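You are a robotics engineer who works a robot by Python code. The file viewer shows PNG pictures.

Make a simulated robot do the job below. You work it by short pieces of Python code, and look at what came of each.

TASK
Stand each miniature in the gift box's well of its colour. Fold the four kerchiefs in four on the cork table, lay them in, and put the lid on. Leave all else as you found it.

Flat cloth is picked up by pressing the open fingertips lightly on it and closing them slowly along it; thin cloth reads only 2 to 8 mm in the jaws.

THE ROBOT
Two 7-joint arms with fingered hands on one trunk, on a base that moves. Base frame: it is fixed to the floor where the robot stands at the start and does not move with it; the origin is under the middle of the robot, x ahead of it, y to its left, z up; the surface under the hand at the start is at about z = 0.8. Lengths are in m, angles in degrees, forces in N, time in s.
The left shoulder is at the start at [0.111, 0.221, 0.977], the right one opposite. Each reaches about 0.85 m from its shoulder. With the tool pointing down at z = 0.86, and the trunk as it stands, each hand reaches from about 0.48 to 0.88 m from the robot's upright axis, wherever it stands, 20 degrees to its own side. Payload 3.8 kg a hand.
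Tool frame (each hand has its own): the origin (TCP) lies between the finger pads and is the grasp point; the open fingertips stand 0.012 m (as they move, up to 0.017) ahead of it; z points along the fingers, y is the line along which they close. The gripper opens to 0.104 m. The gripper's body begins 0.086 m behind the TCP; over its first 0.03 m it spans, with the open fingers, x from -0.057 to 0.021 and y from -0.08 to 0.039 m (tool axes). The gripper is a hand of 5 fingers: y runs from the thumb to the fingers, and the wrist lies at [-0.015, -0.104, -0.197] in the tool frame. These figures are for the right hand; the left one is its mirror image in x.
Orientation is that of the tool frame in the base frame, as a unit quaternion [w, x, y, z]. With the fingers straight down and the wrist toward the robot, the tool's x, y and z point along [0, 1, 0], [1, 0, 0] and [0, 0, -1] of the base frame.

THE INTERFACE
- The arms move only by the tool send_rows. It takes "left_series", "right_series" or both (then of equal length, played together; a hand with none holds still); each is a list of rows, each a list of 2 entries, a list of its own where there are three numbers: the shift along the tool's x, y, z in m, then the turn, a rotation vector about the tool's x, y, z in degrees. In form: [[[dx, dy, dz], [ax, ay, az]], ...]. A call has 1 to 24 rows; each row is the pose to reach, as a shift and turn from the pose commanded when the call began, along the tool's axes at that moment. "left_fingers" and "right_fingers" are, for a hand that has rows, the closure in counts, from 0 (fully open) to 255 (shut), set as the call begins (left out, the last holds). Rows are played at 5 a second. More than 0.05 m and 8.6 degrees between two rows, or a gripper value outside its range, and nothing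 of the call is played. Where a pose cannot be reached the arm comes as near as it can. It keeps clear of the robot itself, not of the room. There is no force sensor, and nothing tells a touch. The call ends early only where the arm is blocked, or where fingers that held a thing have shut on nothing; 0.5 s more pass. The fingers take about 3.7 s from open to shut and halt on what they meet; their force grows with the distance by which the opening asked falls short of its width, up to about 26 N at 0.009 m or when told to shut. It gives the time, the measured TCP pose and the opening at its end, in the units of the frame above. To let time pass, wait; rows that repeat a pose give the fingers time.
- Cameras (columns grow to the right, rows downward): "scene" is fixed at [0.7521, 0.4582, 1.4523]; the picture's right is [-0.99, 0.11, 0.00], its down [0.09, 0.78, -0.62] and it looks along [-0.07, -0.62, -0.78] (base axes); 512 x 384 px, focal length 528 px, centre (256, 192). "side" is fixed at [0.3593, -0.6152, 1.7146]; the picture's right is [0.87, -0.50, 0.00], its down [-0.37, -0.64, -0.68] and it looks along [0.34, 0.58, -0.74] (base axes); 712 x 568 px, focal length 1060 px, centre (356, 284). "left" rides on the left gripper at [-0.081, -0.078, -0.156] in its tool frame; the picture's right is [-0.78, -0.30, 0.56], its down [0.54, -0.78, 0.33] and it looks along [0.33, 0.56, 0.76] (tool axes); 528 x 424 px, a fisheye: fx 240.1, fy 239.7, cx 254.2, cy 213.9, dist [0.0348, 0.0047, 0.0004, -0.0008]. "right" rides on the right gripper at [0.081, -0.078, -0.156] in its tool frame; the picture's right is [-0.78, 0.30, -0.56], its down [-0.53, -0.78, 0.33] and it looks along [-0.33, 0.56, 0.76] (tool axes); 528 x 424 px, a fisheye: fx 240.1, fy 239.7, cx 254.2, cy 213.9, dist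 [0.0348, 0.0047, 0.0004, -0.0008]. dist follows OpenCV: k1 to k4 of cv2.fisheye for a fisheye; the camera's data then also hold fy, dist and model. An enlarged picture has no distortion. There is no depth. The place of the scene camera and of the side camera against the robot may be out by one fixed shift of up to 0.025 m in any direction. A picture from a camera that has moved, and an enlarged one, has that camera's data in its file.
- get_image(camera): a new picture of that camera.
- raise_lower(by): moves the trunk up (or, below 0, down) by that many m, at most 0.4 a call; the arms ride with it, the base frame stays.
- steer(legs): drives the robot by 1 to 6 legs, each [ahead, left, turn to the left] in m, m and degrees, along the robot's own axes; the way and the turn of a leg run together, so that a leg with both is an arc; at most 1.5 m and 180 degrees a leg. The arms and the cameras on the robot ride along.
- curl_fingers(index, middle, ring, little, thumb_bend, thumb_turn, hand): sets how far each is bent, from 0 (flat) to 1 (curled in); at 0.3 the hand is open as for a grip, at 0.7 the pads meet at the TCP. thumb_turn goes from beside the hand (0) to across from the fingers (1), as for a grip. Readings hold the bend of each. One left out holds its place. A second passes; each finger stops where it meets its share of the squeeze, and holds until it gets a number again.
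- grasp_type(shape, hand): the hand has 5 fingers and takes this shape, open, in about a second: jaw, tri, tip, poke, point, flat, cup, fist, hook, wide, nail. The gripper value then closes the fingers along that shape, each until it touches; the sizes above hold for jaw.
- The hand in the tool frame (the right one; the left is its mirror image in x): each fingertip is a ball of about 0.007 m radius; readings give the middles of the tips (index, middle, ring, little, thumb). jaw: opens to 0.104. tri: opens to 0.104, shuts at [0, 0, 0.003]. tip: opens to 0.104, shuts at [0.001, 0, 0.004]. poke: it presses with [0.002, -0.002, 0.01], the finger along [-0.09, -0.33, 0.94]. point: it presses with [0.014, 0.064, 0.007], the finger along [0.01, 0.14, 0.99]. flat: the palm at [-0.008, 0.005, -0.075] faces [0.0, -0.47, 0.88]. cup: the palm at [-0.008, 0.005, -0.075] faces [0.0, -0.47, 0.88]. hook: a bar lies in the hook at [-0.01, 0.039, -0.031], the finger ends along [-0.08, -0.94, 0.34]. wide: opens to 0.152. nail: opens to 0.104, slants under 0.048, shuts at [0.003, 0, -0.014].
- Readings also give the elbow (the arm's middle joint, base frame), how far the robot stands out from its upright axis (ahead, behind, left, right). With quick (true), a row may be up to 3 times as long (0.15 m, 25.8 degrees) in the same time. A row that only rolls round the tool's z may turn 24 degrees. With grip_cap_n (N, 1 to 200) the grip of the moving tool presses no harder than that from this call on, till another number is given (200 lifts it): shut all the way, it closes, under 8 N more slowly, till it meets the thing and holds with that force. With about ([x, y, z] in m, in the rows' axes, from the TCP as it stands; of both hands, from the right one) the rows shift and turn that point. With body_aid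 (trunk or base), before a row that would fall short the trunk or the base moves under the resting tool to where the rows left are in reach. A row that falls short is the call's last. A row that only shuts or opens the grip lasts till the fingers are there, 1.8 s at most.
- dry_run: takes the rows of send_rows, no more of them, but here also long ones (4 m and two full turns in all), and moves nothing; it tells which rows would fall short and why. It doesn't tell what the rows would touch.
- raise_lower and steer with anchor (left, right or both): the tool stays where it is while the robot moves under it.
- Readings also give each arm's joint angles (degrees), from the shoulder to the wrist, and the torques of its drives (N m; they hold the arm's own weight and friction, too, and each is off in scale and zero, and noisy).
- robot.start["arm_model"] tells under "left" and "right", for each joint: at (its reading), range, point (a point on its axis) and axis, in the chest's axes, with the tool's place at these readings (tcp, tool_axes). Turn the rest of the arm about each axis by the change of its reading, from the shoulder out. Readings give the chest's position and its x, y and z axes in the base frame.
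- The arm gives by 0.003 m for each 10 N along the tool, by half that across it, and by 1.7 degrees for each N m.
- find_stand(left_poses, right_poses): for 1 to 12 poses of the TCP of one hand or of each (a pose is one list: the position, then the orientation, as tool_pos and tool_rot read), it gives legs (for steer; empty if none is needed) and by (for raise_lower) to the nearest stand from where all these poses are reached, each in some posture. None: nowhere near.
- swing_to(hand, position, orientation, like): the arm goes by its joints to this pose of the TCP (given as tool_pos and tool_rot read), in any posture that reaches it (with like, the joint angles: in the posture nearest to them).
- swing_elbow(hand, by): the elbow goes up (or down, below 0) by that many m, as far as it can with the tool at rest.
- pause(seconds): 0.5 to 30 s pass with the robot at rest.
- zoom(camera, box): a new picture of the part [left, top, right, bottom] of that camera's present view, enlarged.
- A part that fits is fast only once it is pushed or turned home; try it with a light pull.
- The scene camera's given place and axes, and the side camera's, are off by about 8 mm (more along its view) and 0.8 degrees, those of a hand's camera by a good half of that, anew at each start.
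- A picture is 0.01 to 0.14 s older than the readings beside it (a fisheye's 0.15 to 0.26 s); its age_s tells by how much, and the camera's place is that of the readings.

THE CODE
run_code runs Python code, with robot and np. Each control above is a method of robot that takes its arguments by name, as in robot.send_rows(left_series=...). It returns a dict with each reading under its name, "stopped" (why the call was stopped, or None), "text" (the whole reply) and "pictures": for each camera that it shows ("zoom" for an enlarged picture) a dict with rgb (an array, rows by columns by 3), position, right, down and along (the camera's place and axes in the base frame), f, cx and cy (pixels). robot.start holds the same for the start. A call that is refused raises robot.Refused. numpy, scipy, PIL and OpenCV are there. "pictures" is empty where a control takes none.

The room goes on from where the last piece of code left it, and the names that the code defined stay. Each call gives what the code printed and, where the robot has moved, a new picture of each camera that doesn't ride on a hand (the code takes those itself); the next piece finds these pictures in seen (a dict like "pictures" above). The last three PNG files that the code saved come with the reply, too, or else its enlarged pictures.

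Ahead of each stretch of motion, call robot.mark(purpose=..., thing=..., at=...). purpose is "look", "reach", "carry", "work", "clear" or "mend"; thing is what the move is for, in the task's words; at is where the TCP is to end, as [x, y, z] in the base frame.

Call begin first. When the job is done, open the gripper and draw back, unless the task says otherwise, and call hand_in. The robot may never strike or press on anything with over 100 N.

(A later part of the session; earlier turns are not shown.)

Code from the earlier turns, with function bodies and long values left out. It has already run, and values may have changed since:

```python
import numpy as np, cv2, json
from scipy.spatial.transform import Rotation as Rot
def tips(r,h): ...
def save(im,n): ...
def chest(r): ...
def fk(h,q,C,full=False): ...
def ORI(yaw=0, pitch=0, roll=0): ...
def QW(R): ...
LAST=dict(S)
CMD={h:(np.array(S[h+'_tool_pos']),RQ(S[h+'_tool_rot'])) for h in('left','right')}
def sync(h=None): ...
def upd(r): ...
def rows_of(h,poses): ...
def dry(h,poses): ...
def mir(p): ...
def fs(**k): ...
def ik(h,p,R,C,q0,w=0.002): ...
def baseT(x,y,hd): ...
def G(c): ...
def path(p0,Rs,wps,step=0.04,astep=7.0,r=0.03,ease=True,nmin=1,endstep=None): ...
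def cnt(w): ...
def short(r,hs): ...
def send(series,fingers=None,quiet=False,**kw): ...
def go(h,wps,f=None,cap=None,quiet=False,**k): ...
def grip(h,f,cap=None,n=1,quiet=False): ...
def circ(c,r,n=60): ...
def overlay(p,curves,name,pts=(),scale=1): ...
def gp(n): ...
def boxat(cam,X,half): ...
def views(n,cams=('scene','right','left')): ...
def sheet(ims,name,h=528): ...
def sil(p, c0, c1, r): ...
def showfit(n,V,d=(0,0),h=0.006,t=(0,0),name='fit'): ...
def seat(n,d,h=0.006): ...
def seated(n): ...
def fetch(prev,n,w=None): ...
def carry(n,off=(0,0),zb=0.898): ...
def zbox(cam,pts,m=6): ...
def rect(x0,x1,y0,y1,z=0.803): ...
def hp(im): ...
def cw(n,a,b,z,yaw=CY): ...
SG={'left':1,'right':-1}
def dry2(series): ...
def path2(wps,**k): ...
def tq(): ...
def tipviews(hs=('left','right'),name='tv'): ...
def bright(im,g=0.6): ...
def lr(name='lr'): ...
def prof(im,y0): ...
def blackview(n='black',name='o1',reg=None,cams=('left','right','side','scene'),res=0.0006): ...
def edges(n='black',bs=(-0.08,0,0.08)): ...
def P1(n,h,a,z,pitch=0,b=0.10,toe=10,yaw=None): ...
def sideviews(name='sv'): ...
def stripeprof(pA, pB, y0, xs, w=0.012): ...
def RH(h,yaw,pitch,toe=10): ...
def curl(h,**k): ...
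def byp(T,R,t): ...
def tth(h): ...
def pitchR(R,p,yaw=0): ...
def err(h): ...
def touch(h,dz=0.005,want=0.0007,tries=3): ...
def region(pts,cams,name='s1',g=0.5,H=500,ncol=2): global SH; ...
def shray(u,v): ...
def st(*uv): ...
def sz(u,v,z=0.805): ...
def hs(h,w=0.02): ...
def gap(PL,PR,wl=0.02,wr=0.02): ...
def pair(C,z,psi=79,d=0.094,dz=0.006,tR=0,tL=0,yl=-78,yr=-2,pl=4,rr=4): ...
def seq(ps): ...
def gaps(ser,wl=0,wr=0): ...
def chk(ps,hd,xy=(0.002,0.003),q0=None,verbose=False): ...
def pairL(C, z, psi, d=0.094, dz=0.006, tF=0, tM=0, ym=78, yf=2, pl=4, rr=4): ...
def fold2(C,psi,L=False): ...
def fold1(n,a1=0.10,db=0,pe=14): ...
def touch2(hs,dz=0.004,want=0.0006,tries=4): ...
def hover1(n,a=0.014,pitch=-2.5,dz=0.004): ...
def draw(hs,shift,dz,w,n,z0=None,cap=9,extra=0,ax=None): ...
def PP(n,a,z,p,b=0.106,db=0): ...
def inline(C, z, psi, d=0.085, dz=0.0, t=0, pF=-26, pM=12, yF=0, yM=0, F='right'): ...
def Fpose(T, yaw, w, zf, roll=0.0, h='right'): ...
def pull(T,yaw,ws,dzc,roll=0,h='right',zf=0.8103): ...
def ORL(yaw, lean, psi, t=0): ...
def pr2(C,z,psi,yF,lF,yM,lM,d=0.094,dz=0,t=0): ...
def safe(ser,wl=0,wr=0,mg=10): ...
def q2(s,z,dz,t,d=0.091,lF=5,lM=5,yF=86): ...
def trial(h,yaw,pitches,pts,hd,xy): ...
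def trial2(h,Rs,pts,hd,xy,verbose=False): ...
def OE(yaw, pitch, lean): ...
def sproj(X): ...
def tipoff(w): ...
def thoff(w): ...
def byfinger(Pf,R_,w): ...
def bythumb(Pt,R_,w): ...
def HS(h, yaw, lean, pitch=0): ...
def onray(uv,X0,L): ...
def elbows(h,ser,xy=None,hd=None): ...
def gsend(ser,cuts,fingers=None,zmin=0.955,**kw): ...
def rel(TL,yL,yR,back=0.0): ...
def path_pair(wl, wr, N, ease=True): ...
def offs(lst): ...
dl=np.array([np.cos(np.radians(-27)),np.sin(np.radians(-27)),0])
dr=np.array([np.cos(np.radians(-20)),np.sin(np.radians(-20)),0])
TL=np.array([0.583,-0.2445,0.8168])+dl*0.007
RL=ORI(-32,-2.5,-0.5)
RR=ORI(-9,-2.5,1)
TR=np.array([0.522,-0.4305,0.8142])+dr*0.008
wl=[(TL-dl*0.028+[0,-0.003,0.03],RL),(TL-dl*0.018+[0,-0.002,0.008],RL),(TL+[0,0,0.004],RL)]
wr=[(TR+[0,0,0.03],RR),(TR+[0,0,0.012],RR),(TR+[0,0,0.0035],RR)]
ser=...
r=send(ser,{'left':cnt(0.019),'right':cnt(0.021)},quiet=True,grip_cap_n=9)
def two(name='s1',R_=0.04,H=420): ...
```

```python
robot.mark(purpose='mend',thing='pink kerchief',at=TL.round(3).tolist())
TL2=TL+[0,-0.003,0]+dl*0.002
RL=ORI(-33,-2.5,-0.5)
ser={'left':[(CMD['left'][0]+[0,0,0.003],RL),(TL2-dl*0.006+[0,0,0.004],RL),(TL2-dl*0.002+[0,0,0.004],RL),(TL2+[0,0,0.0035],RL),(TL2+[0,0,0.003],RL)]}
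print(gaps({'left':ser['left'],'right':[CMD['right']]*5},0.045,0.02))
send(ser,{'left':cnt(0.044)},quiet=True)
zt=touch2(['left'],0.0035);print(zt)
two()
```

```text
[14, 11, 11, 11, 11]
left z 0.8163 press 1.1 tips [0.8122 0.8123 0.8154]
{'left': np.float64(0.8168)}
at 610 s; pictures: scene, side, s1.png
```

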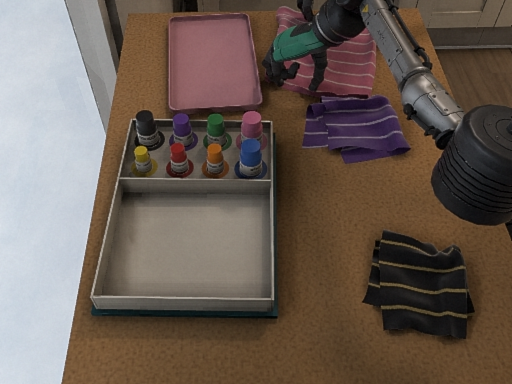

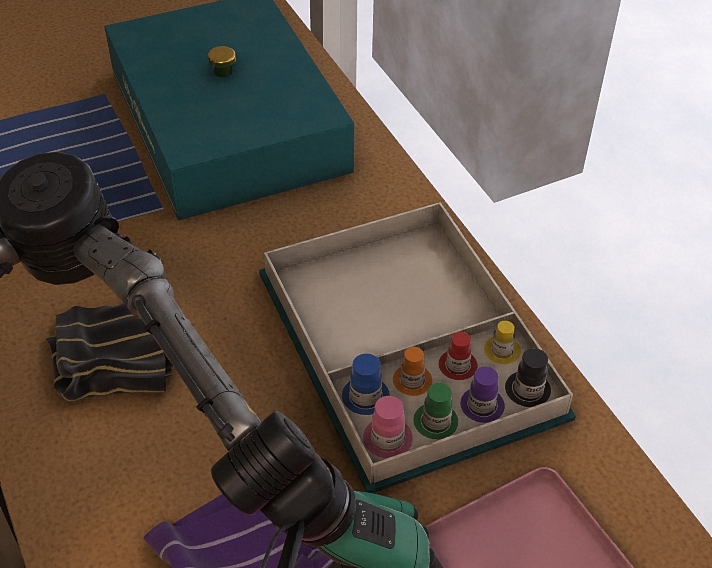

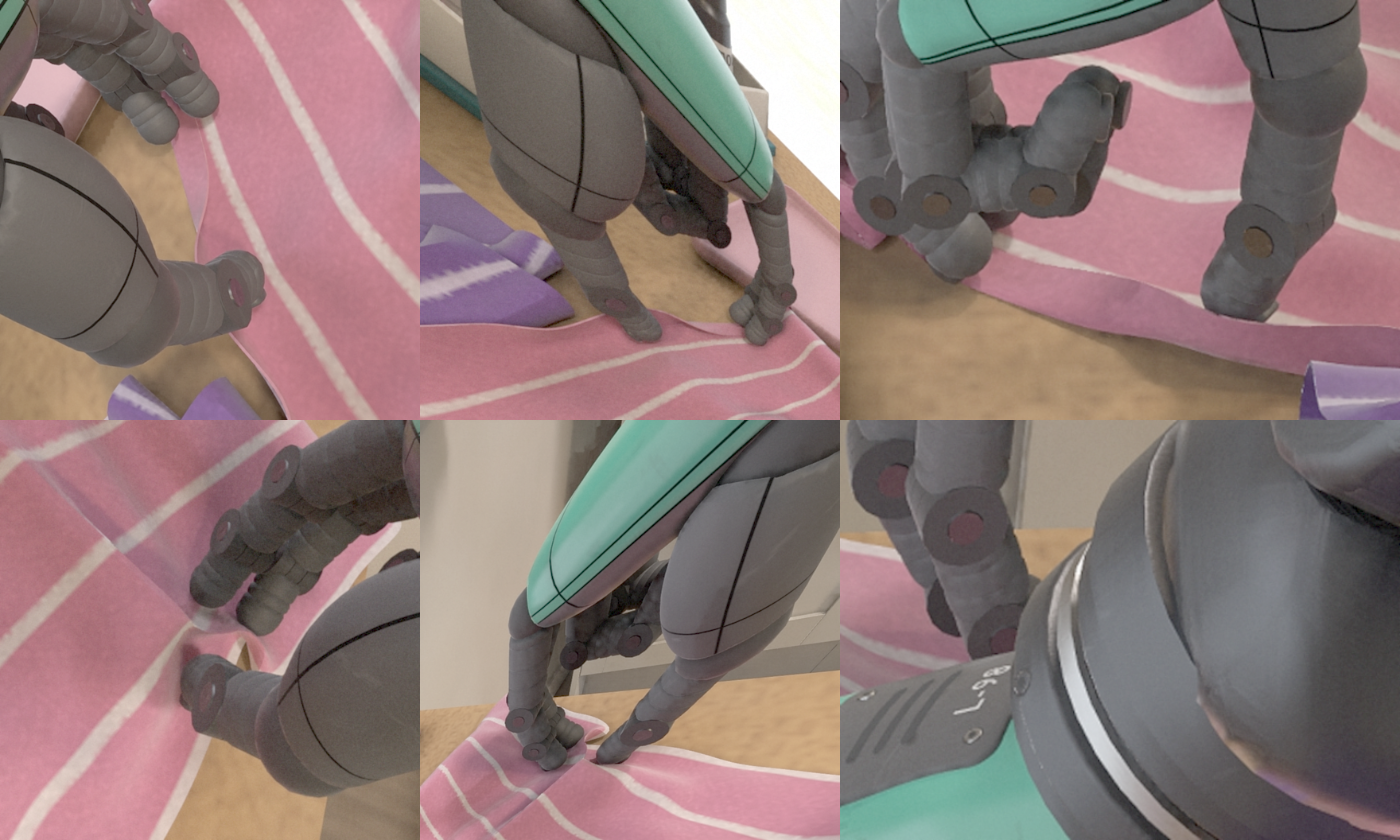

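```python
robot.mark(purpose='work',thing='pink kerchief',at=(TL2-dl*0.012).round(3).tolist())
p0=CMD['left'][0].copy();p0[2]=0.8157
ser={'left':[(p0-dl*0.011*k/5+[0,0,-0.0018*k/5],RL) for k in range(1,6)]}
r=send(ser,{'left':cnt(0.021)},quiet=True,grip_cap_n=9)
for h in SG: print(h,r['stopped'],LAST[h+'_opening'],np.round(err(h)*1000,1),np.round(tips(LAST,h)[[0,1,4]],4).tolist())
two()
```

```text
left None 0.0222 [ 0.7 -0.9  1.9] [[0.5912, -0.2639, 0.8127], [0.5987, -0.2475, 0.8137], [0.5727, -0.2441, 0.8148]]
right None 0.014 [-0.1 -0.3  0. ] [[0.5294, -0.4213, 0.8098], [0.5273, -0.4396, 0.8094], [0.5019, -0.4263, 0.8111]]
at 613 s; pictures: scene, side, s1.png
```

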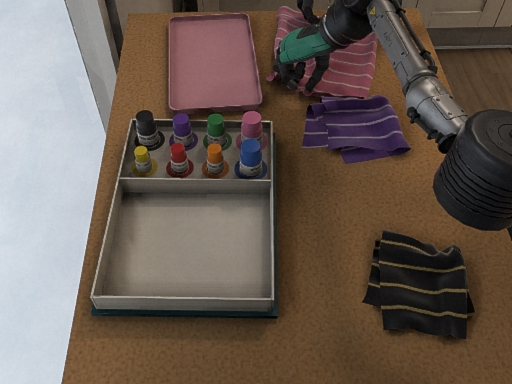

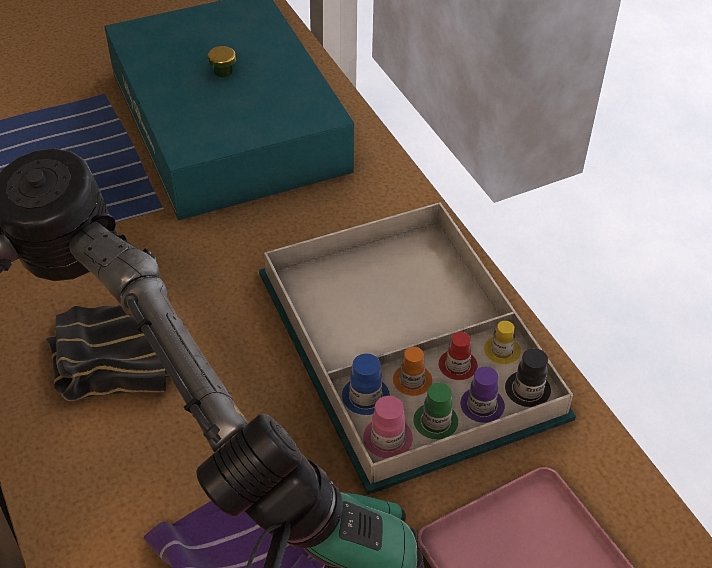

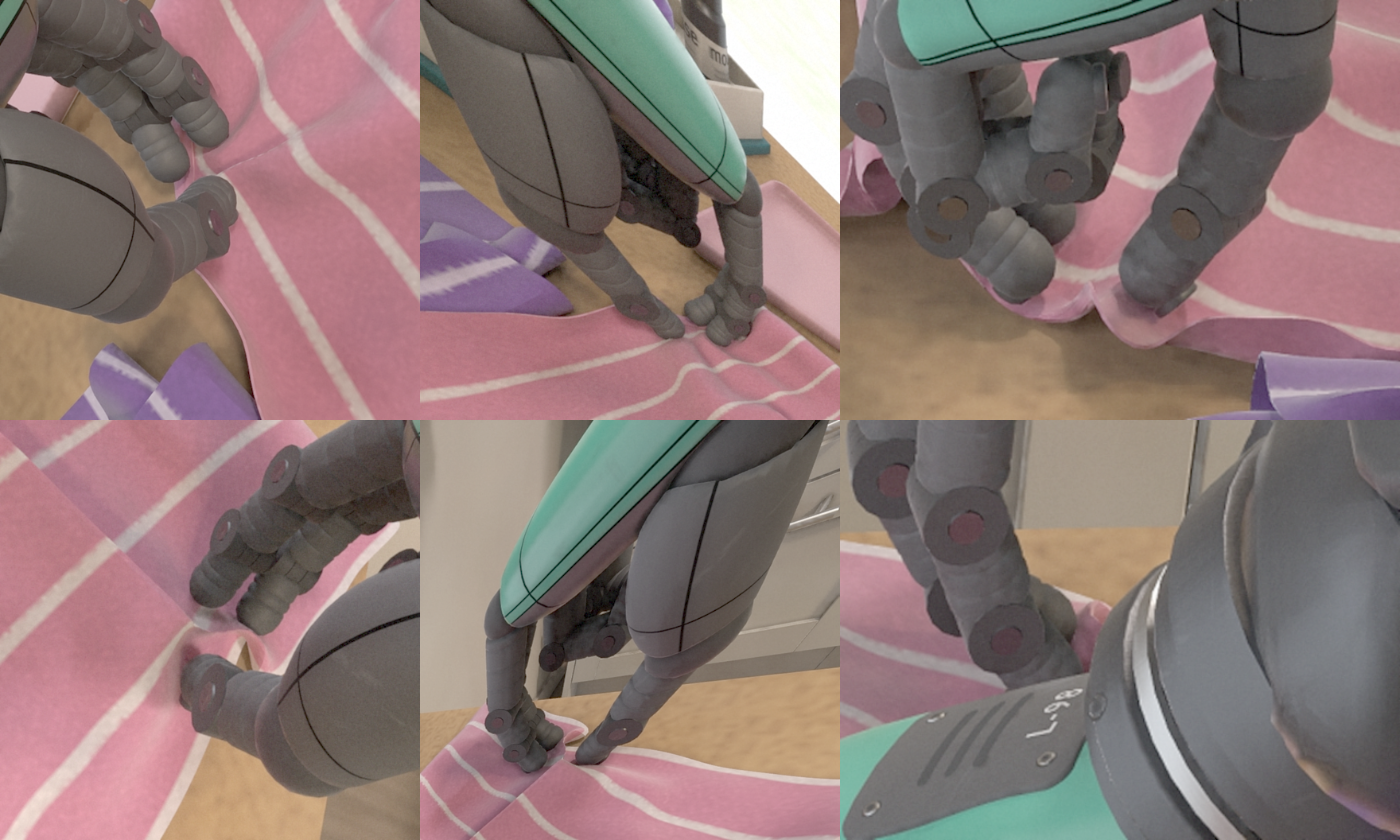

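```python
ser={'left':[(CMD['left'][0]-dl*0.006*k/3+[0,0,0.0007*k/3],RL) for k in (1,2,3,3,3)],'right':[(CMD['right'][0]-dr*0.005*k/3+[0,0,-0.0002*k/3],RR) for k in (1,2,3,3,3)]}
r=send(ser,{'left':255,'right':255},quiet=True,grip_cap_n=9)
for h in SG: print(h,r['stopped'],LAST[h+'_opening'],np.round(err(h)*1000,1),np.round(tips(LAST,h)[[0,1,4]],4).tolist())
ser={h:[(CMD[h][0]+[0,0,z],CMD[h][1]) for z in (0.003,0.009,0.018,0.026)] for h in SG}
r=send(ser,{'left':255,'right':255},quiet=True,grip_cap_n=14)
for h in SG: print(h,r['stopped'],LAST[h+'_opening'],np.round(err(h)*1000,1),np.round(CMD[h][0],4))
two()
```

```text
left None 0.0086 [ 1.1 -0.8  1.7] [[0.5814, -0.2568, 0.8128], [0.5881, -0.2413, 0.8143], [0.5732, -0.2446, 0.8166]]
right None 0.0078 [ 0.1  0.1 -0.4] [[0.5213, -0.4201, 0.8107], [0.5182, -0.4372, 0.8113], [0.5061, -0.4245, 0.8133]]
left None 0.0 [-0.2  0.2  0. ] [ 0.5759 -0.2439  0.8406]
right None 0.0031 [ 0.2  0.1 -0.1] [ 0.5117 -0.4267  0.84  ]
at 618 s; pictures: scene, side, s1.png
```

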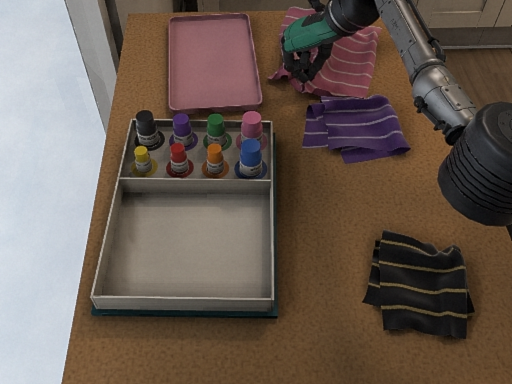

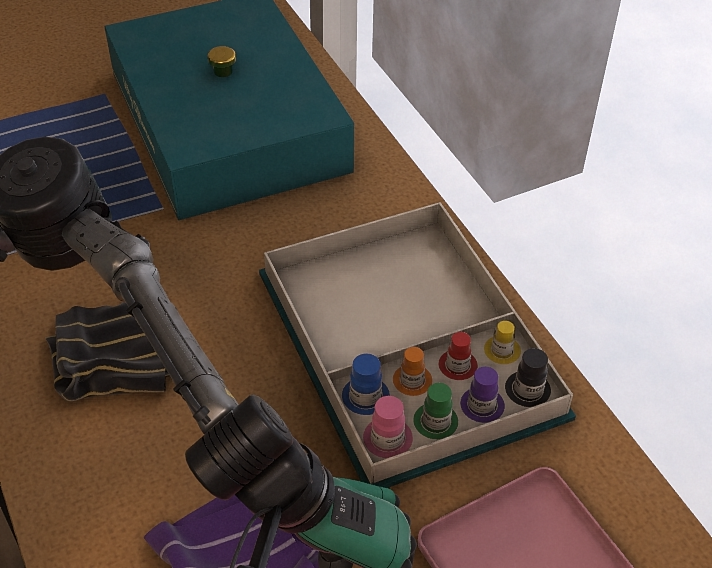

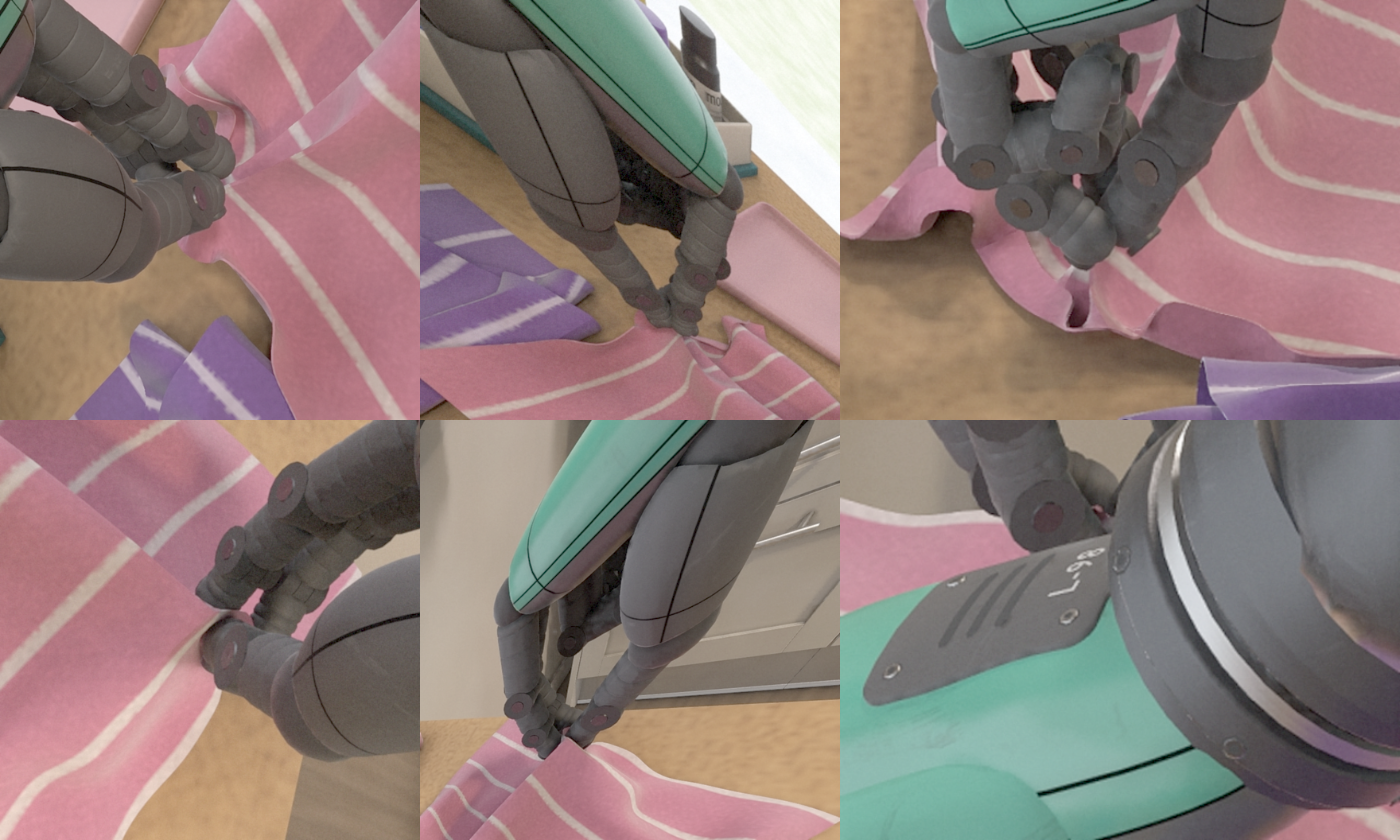

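```python
ser={h:[(CMD[h][0]+[0,0,z],CMD[h][1]) for z in (0.008,0.02,0.032,0.04)] for h in SG}
r=send(ser,quiet=True)
for h in SG: print(h,r['stopped'],LAST[h+'_opening'],np.round(err(h)*1000,1),np.round(CMD[h][0],4))
two(R_=0.06)
```

```text
t=618.8 stopped=stopped in row 1 (left hand): the held thing left the tool; the commanded pose is now the measured one
 left: pos [0.5761, -0.2439, 0.8402] err_mm [  0.2  -0.  -40.4] rot_err [-0.1 -0.3  0.3] open 0.0 q [124.8, 36.3, -97.5, 97.0, 71.4, -71.0, 61.9]
 right: pos [0.5119, -0.4269, 0.8395] err_mm [  0.2  -0.2 -40.5] rot_err [ 0.1 -0.2  0.2] open 0.0012 q [110.0, 39.6, -79.4, 88.0, 73.5, -69.1, 29.8] left joints allow a turn about the tool's z of: [120.0, -110.0] right joints allow a turn about the tool's z of: [120.0, -80.0] stopped in row 1 (left hand): the held thing left the tool; the commanded pose is now the measured one
left stopped in row 1 (left hand): the held thing left the tool; the commanded pose is now the measured one 0.0 [0. 0. 0.] [ 0.5761 -0.2439  0.8402]
right stopped in row 1 (left hand): the held thing left the tool; the commanded pose is now the measured one 0.0012 [0. 0. 0.] [ 0.5119 -0.4269  0.8395]
at 620 s; pictures: scene, side, s1.png
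```

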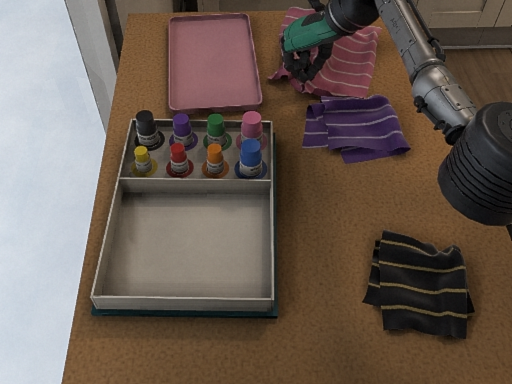

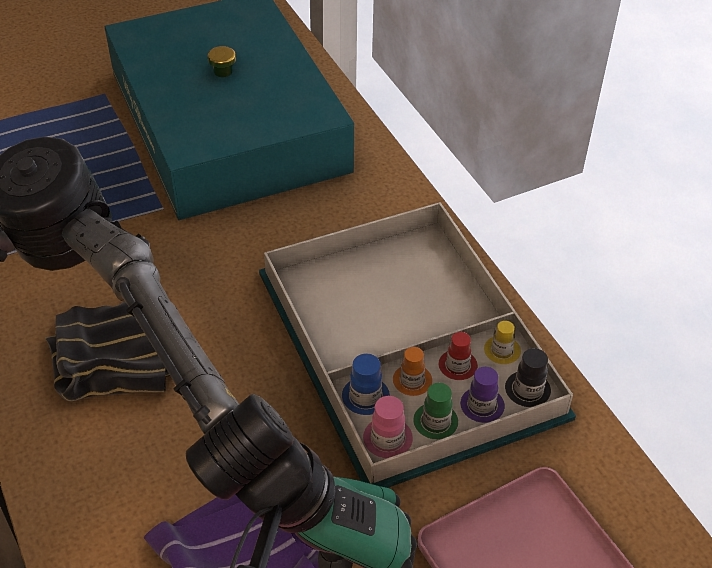

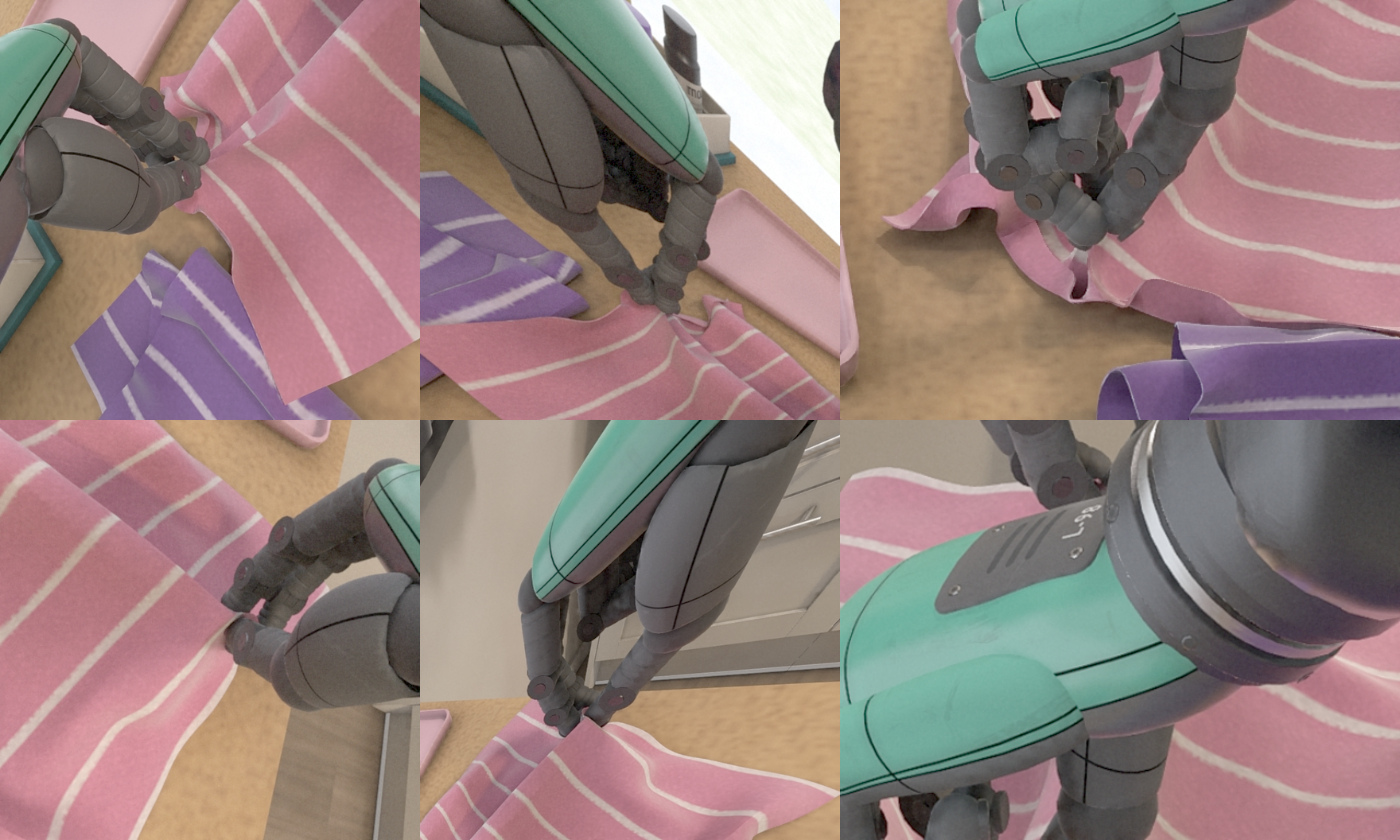

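```python
c=CMD['left'][0]
region([[c[0]+a,c[1]+b,z] for a in(-0.03,0.03) for b in(-0.045,0.03) for z in (0.805,0.845)],['left','right','scene'],'s1',H=640,g=0.6)
print(np.round(tips(LAST,'left')[[0,1,4]],4))
```

```text
[[ 0.5739 -0.2538  0.8357]
 [ 0.5824 -0.2365  0.8375]
 [ 0.5716 -0.2409  0.8385]]
at 620 s; pictures: s1.png
```

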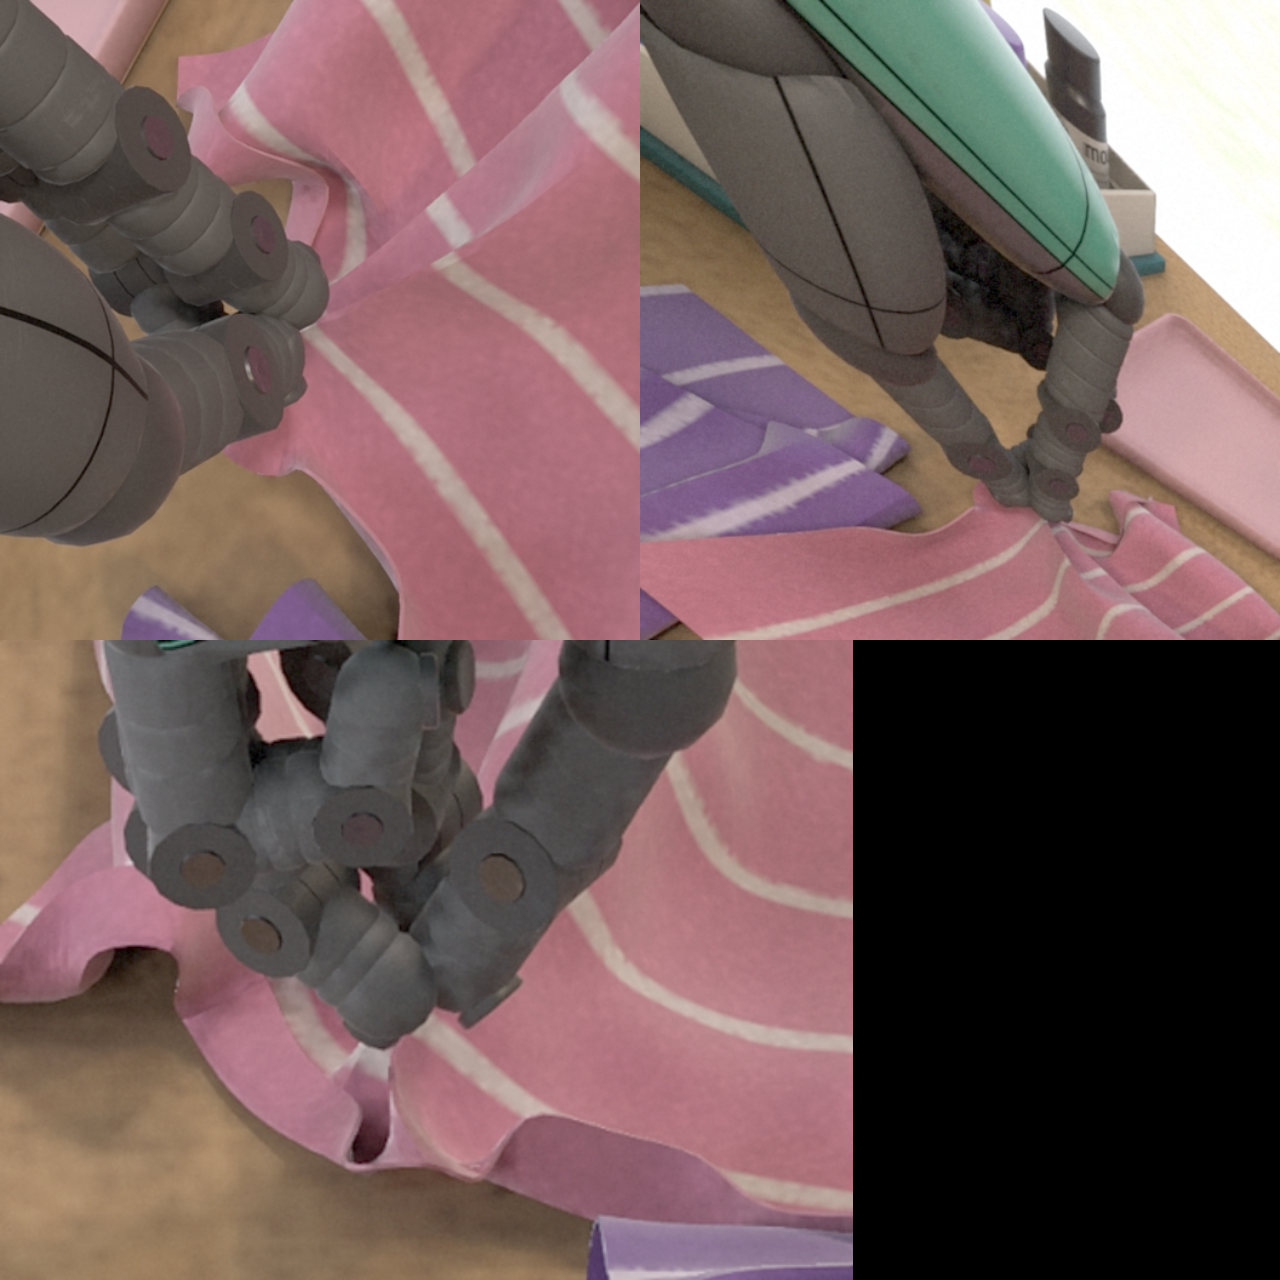

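```python
print('s1',st((312,328),(1043,522)),'s2',st((447,260),(1066,562)),'s2b',st((437,203),(1093,574)),'s3',st((570,85),(1135,603)))
print(sproj(tips(LAST,'left')[0]),sproj(tips(LAST,'left')[4]))
print('edge valley',sz(370,1163,0.81),sz(370,1163,0.82))
```

```text
s1 (array([ 0.5732, -0.2489,  0.8272]), [np.float64(0.2), np.float64(0.2)]) s2 (array([ 0.553 , -0.2697,  0.8373]), [np.float64(0.4), np.float64(0.4)]) s2b (array([ 0.5613, -0.2763,  0.8288]), [np.float64(1.5), np.float64(1.5)]) s3 (array([ 0.547 , -0.2999,  0.8422]), [np.float64(0.6), np.float64(0.6)])
[('left', [296, 289]), ('right', [1053, 514]), ('scene', [441, 884])] [('left', [259, 365]), ('right', [1012, 492]), ('scene', [476, 928])]
edge valley [ 0.5861 -0.2281  0.81  ] [ 0.5887 -0.2169  0.82  ]
at 620 s; pictures: none, as the robot has not moved
```

```python
RL=ORI(-38,0,0);u=np.array([np.cos(np.radians(-38)),np.sin(np.radians(-38)),0])
T=np.array([0.5665,-0.2465,0.8205])
robot.mark(purpose='mend',thing='pink kerchief',at=T.round(3).tolist())
p0=CMD['left'][0]
ser={'left':[(p0*0.6+T*0.4+[0,0,0.010],ORI(-35,-1,0)),(T+[0,0,0.021],RL),(T+[0,0,0.02],RL),(T+[0,0,0.013],RL),(T+[0,0,0.005],RL),(T,RL)]}
print(gaps({'left':ser['left'],'right':[CMD['right']]*6},0.02,0.0))
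send(ser,{'left':cnt(0.019)},quiet=True,grip_cap_n=9)
print(LAST['stopped'],LAST['left_opening'],np.round(err('left')*1000,1),np.round(tips(LAST,'left')[[0,1,4]],4).tolist())
region([[T[0]+a,T[1]+b,z] for a in(-0.035,0.045) for b in(-0.05,0.03) for z in (0.805,0.84)],['left','right','scene'],'s1',H=560,g=0.6)
```

```text
[15, 21, 21, 22, 23, 25]
None 0.0195 [-0.2  0.1  0.2] [[0.5729, -0.2619, 0.8165], [0.5852, -0.2497, 0.8166], [0.5517, -0.2351, 0.8174]]
at 621 s; pictures: scene, side, s1.png
```

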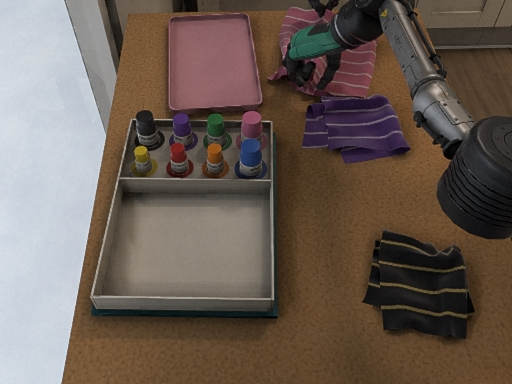

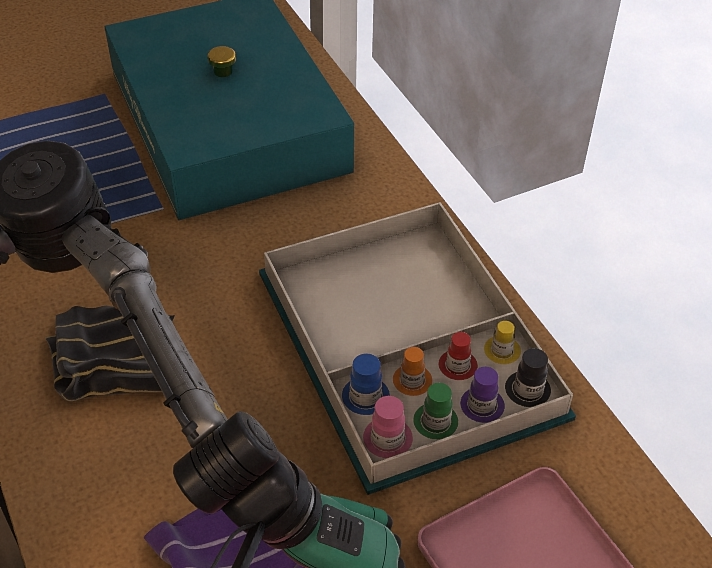

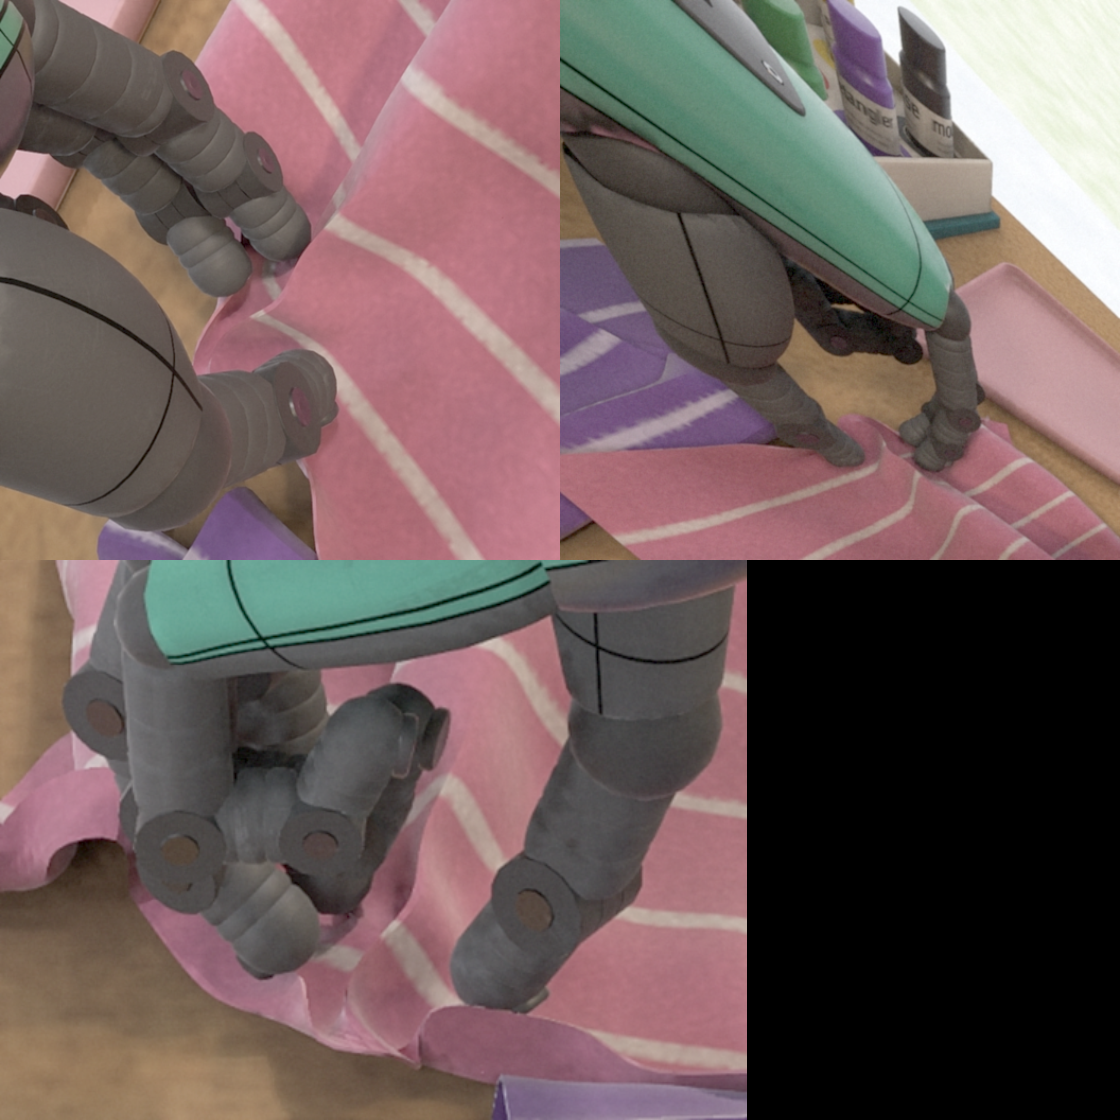

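```python
v=np.array([u[1],-u[0],0])
ser={'left':[(T+v*0.004*min(k/2,1)+[0,0,-0.003*min(k/2,1)]-u*0.001*min(k/3,1),RL) for k in (1,2,3,4,4)]}
r=send(ser,{'left':255},quiet=True,grip_cap_n=9)
print(r['stopped'],LAST['left_opening'],np.round(err('left')*1000,1),np.round(tips(LAST,'left')[[0,1,4]],4).tolist())
p0=CMD['left'][0]
ser={'left':[(p0+[0,0,z],RL) for z in (0.003,0.01,0.02,0.032,0.04)],'right':[(CMD['right'][0]+[0,0,z],RR) for z in (0,0.002,0.007,0.013,0.017)]}
r=send(ser,quiet=True)
for h in SG: print(h,r['stopped'],LAST[h+'_opening'],np.round(err(h)*1000,1),np.round(CMD[h][0],4))
two(R_=0.05)
```

```text
None 0.0 [ 0.5 -0.1  1.1] [[0.5596, -0.2577, 0.8144], [0.5713, -0.2452, 0.8145], [0.5566, -0.2444, 0.8143]]
left None 0.0 [ 0.3  0.4 -0.3] [ 0.5632 -0.249   0.8575]
right None 0.0012 [ 0.1  0.2 -0.1] [ 0.5119 -0.4269  0.8565]
at 624 s; pictures: scene, side, s1.png
```

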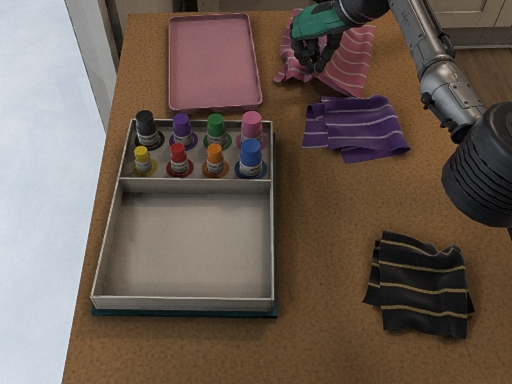

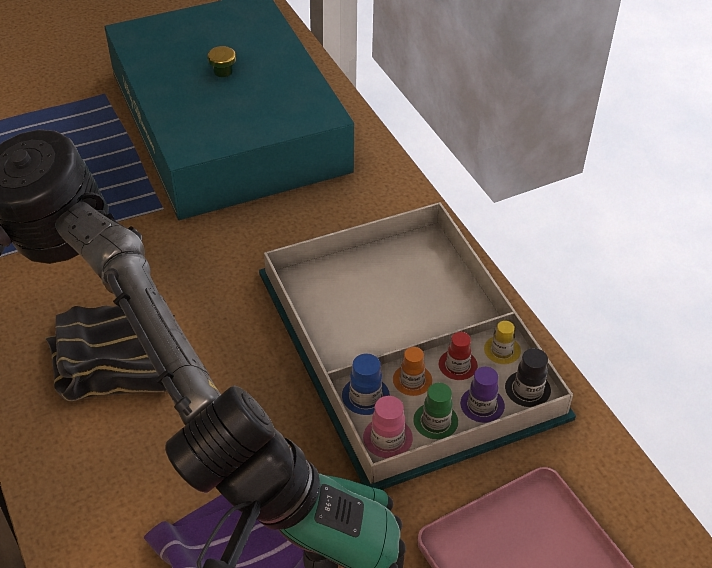

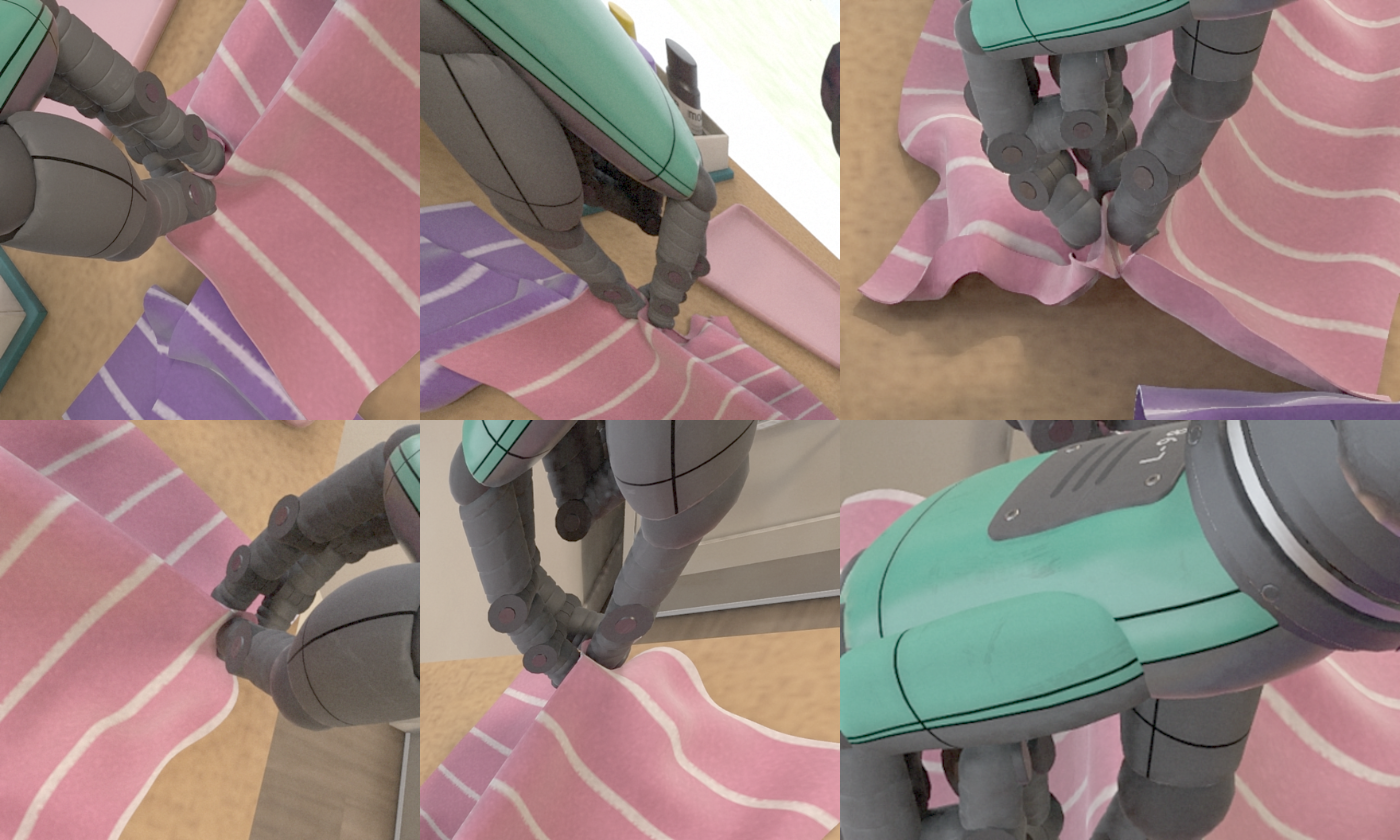

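```python
def two_pose(C,z,psi,d,p=0,tl=16,tr=13,dzl=0.0015):
    v=np.array([-np.sin(np.radians(psi)),np.cos(np.radians(psi)),0]);C=np.r_[C[:2],z]
    Rz=Rot.from_euler('z',psi,degrees=True)*Rot.from_euler('y',-p,degrees=True)
    return {'left':(C+v*d/2+[0,0,dzl],Rz*ORI(-tl)),'right':(C-v*d/2,Rz*ORI(tr))}
A=two_pose((0.53,-0.343),0.90,-14,0.189,0,19,11);B=two_pose((0.50,-0.366),0.962,-7,0.193,2,17,14)
ser=path_pair([A['left'],B['left']],[A['right'],B['right']],9)
print(safe(ser,0,0))
def lay(xr,yr,d=0.193,psi=-4.4,**k):
    u=np.array([np.cos(np.radians(psi)),np.sin(np.radians(psi))]);v=np.array([-u[1],u[0]]);E=np.array([xr,yr])+v*d/2
    return [two_pose(E+u*a,z,psi,d,p,**k) for a,z,p in ((0.138,0.948,3),(0.113,0.921,5),(0.023,0.838,9),(0,0.8205,10))]
L=lay(0.335,-0.470,tl=17,tr=14)
s2=seq(L);print(gaps(s2,0,0),chk(L,-29.2,(-0.023,0.001)))
print([l for l in dry2(s2).split('\n') if 'fingertips' not in l])
```

```text
gap 16 ['every row is in reach']
True
[23, 23, 23, 23] l: err 0.0 margin (18, 'j6') elbow 96-119 | r: err 0.0 margin (21, 'j4') elbow 83-123
['every row is in reach']
at 624 s; pictures: scene, side
```

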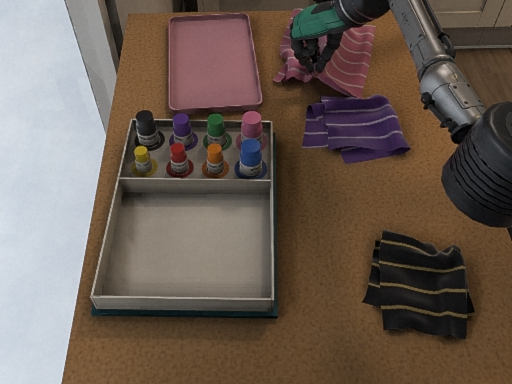

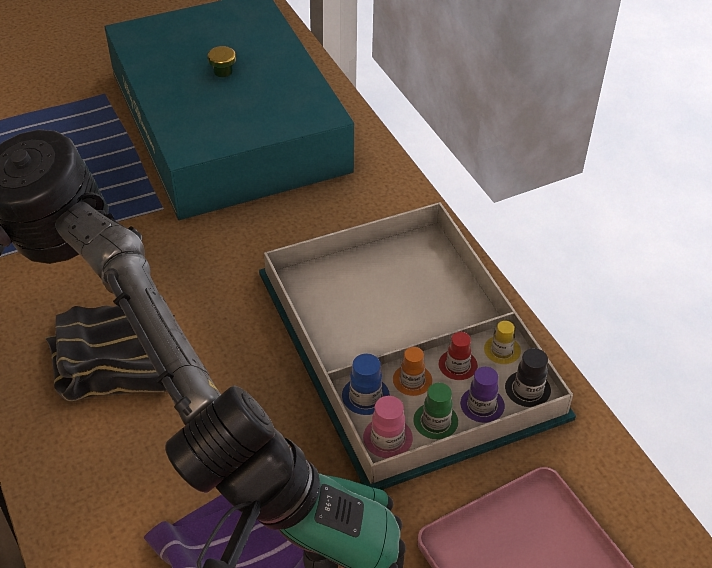

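```python
robot.mark(purpose='work',thing='pink kerchief',at=B['right'][0].round(3).tolist())
send(ser)
region([[0.48,-0.23,0.80],[0.48,-0.5,0.80],[0.54,-0.23,0.97],[0.46,-0.5,0.97],[0.56,-0.36,0.8]],['left','right','scene'],'s1',H=560,g=0.6)
```

```text
t=626.8 stopped=None
 left: pos [0.5117, -0.2698, 0.963] err_mm [-0.1  0.4 -0.5] rot_err [0.2 0.  0.2] open 0.0 q [136.7, 26.5, -91.1, 96.4, 76.6, -88.2, 74.5]
 right: pos [0.4886, -0.4614, 0.9622] err_mm [0.4 0.4 0.2] rot_err [ 0.1  0.1 -0. ] open 0.0008 q [116.3, 42.1, -68.7, 80.8, 87.8, -76.7, 3.0] left joints allow a turn about the tool's z of: [140.0, -90.0] right joints allow a turn about the tool's z of: [140.0, -60.0]
at 628 s; pictures: scene, side, s1.png
```

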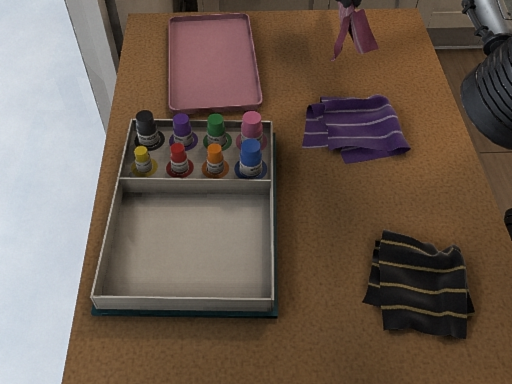

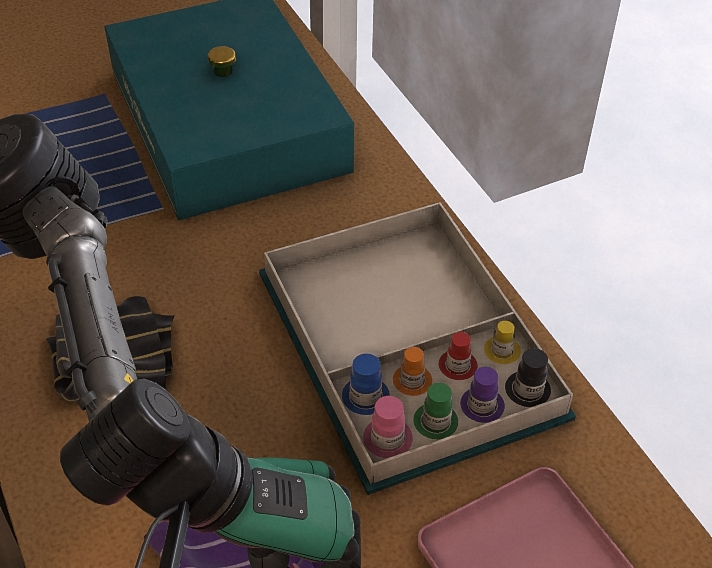

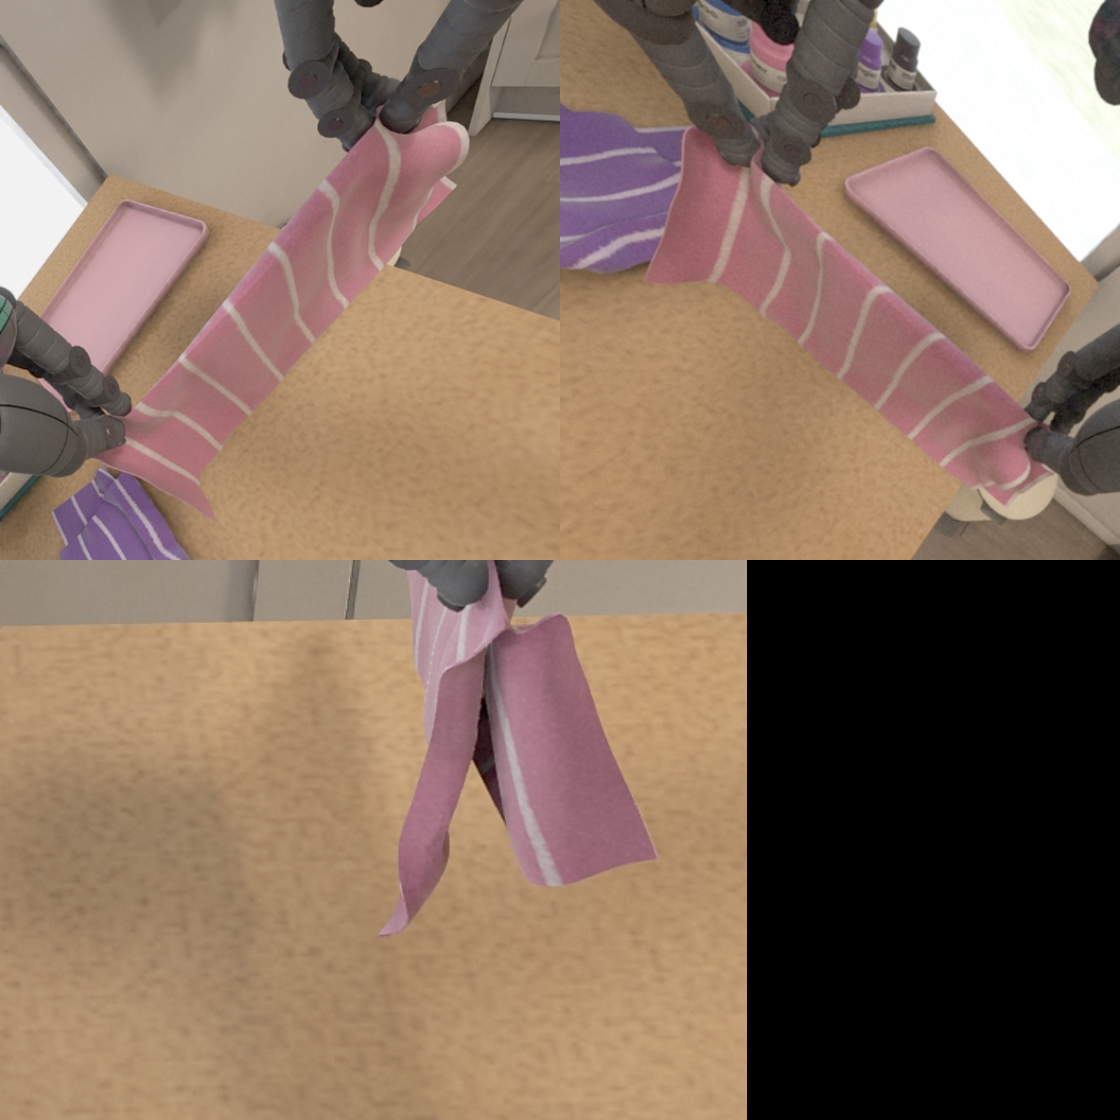

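```python
print('NL',st((645,281),(214,521),(657,858)),'s1',st((713,281),(199,481),(555,884)))
print('s2',st((765,315),(219,447)),'s4',st((841,376),(279,381)),'s6',st((912,437),(348,305)),'s7',st((943,464),(381,266)),'NR',st((455,186),(1007,505)))
print('bulge R',st((462,130),(1020,484)), 'top left flare',st((686,128),(566,618)))
print('FL', onray((380,935),CMD['left'][0],0.13),onray((380,935),CMD['left'][0],0.145))
```

```text
NL (array([ 0.4586, -0.249 ,  0.8753]), [np.float64(1.6), np.float64(1.6), np.float64(1.1)]) s1 (array([ 0.4843, -0.2577,  0.8627]), [np.float64(2.0), np.float64(2.6), np.float64(2.2)])
s2 (array([ 0.4879, -0.2883,  0.8627]), [np.float64(0.5), np.float64(0.5)]) s4 (array([ 0.4814, -0.3489,  0.8699]), [np.float64(0.3), np.float64(0.3)]) s6 (array([ 0.4748, -0.4112,  0.8738]), [np.float64(1.2), np.float64(1.2)]) s7 (array([ 0.4722, -0.4403,  0.8753]), [np.float64(2.2), np.float64(2.2)]) NR (array([ 0.4703, -0.4988,  0.877 ]), [np.float64(1.1), np.float64(1.1)])
bulge R (array([ 0.4619, -0.4683,  0.9485]), [np.float64(0.6), np.float64(0.6)]) top left flare (array([ 0.4992, -0.2459,  0.9549]), [np.float64(1.7), np.float64(1.7)])
FL [array([ 0.5615, -0.1547,  0.9306]), array([ 0.5258, -0.2738,  0.8343])] [array([ 0.5667, -0.1374,  0.9446]), array([ 0.5206, -0.2911,  0.8203])]
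at 628 s; pictures: none, as the robot has not moved
```

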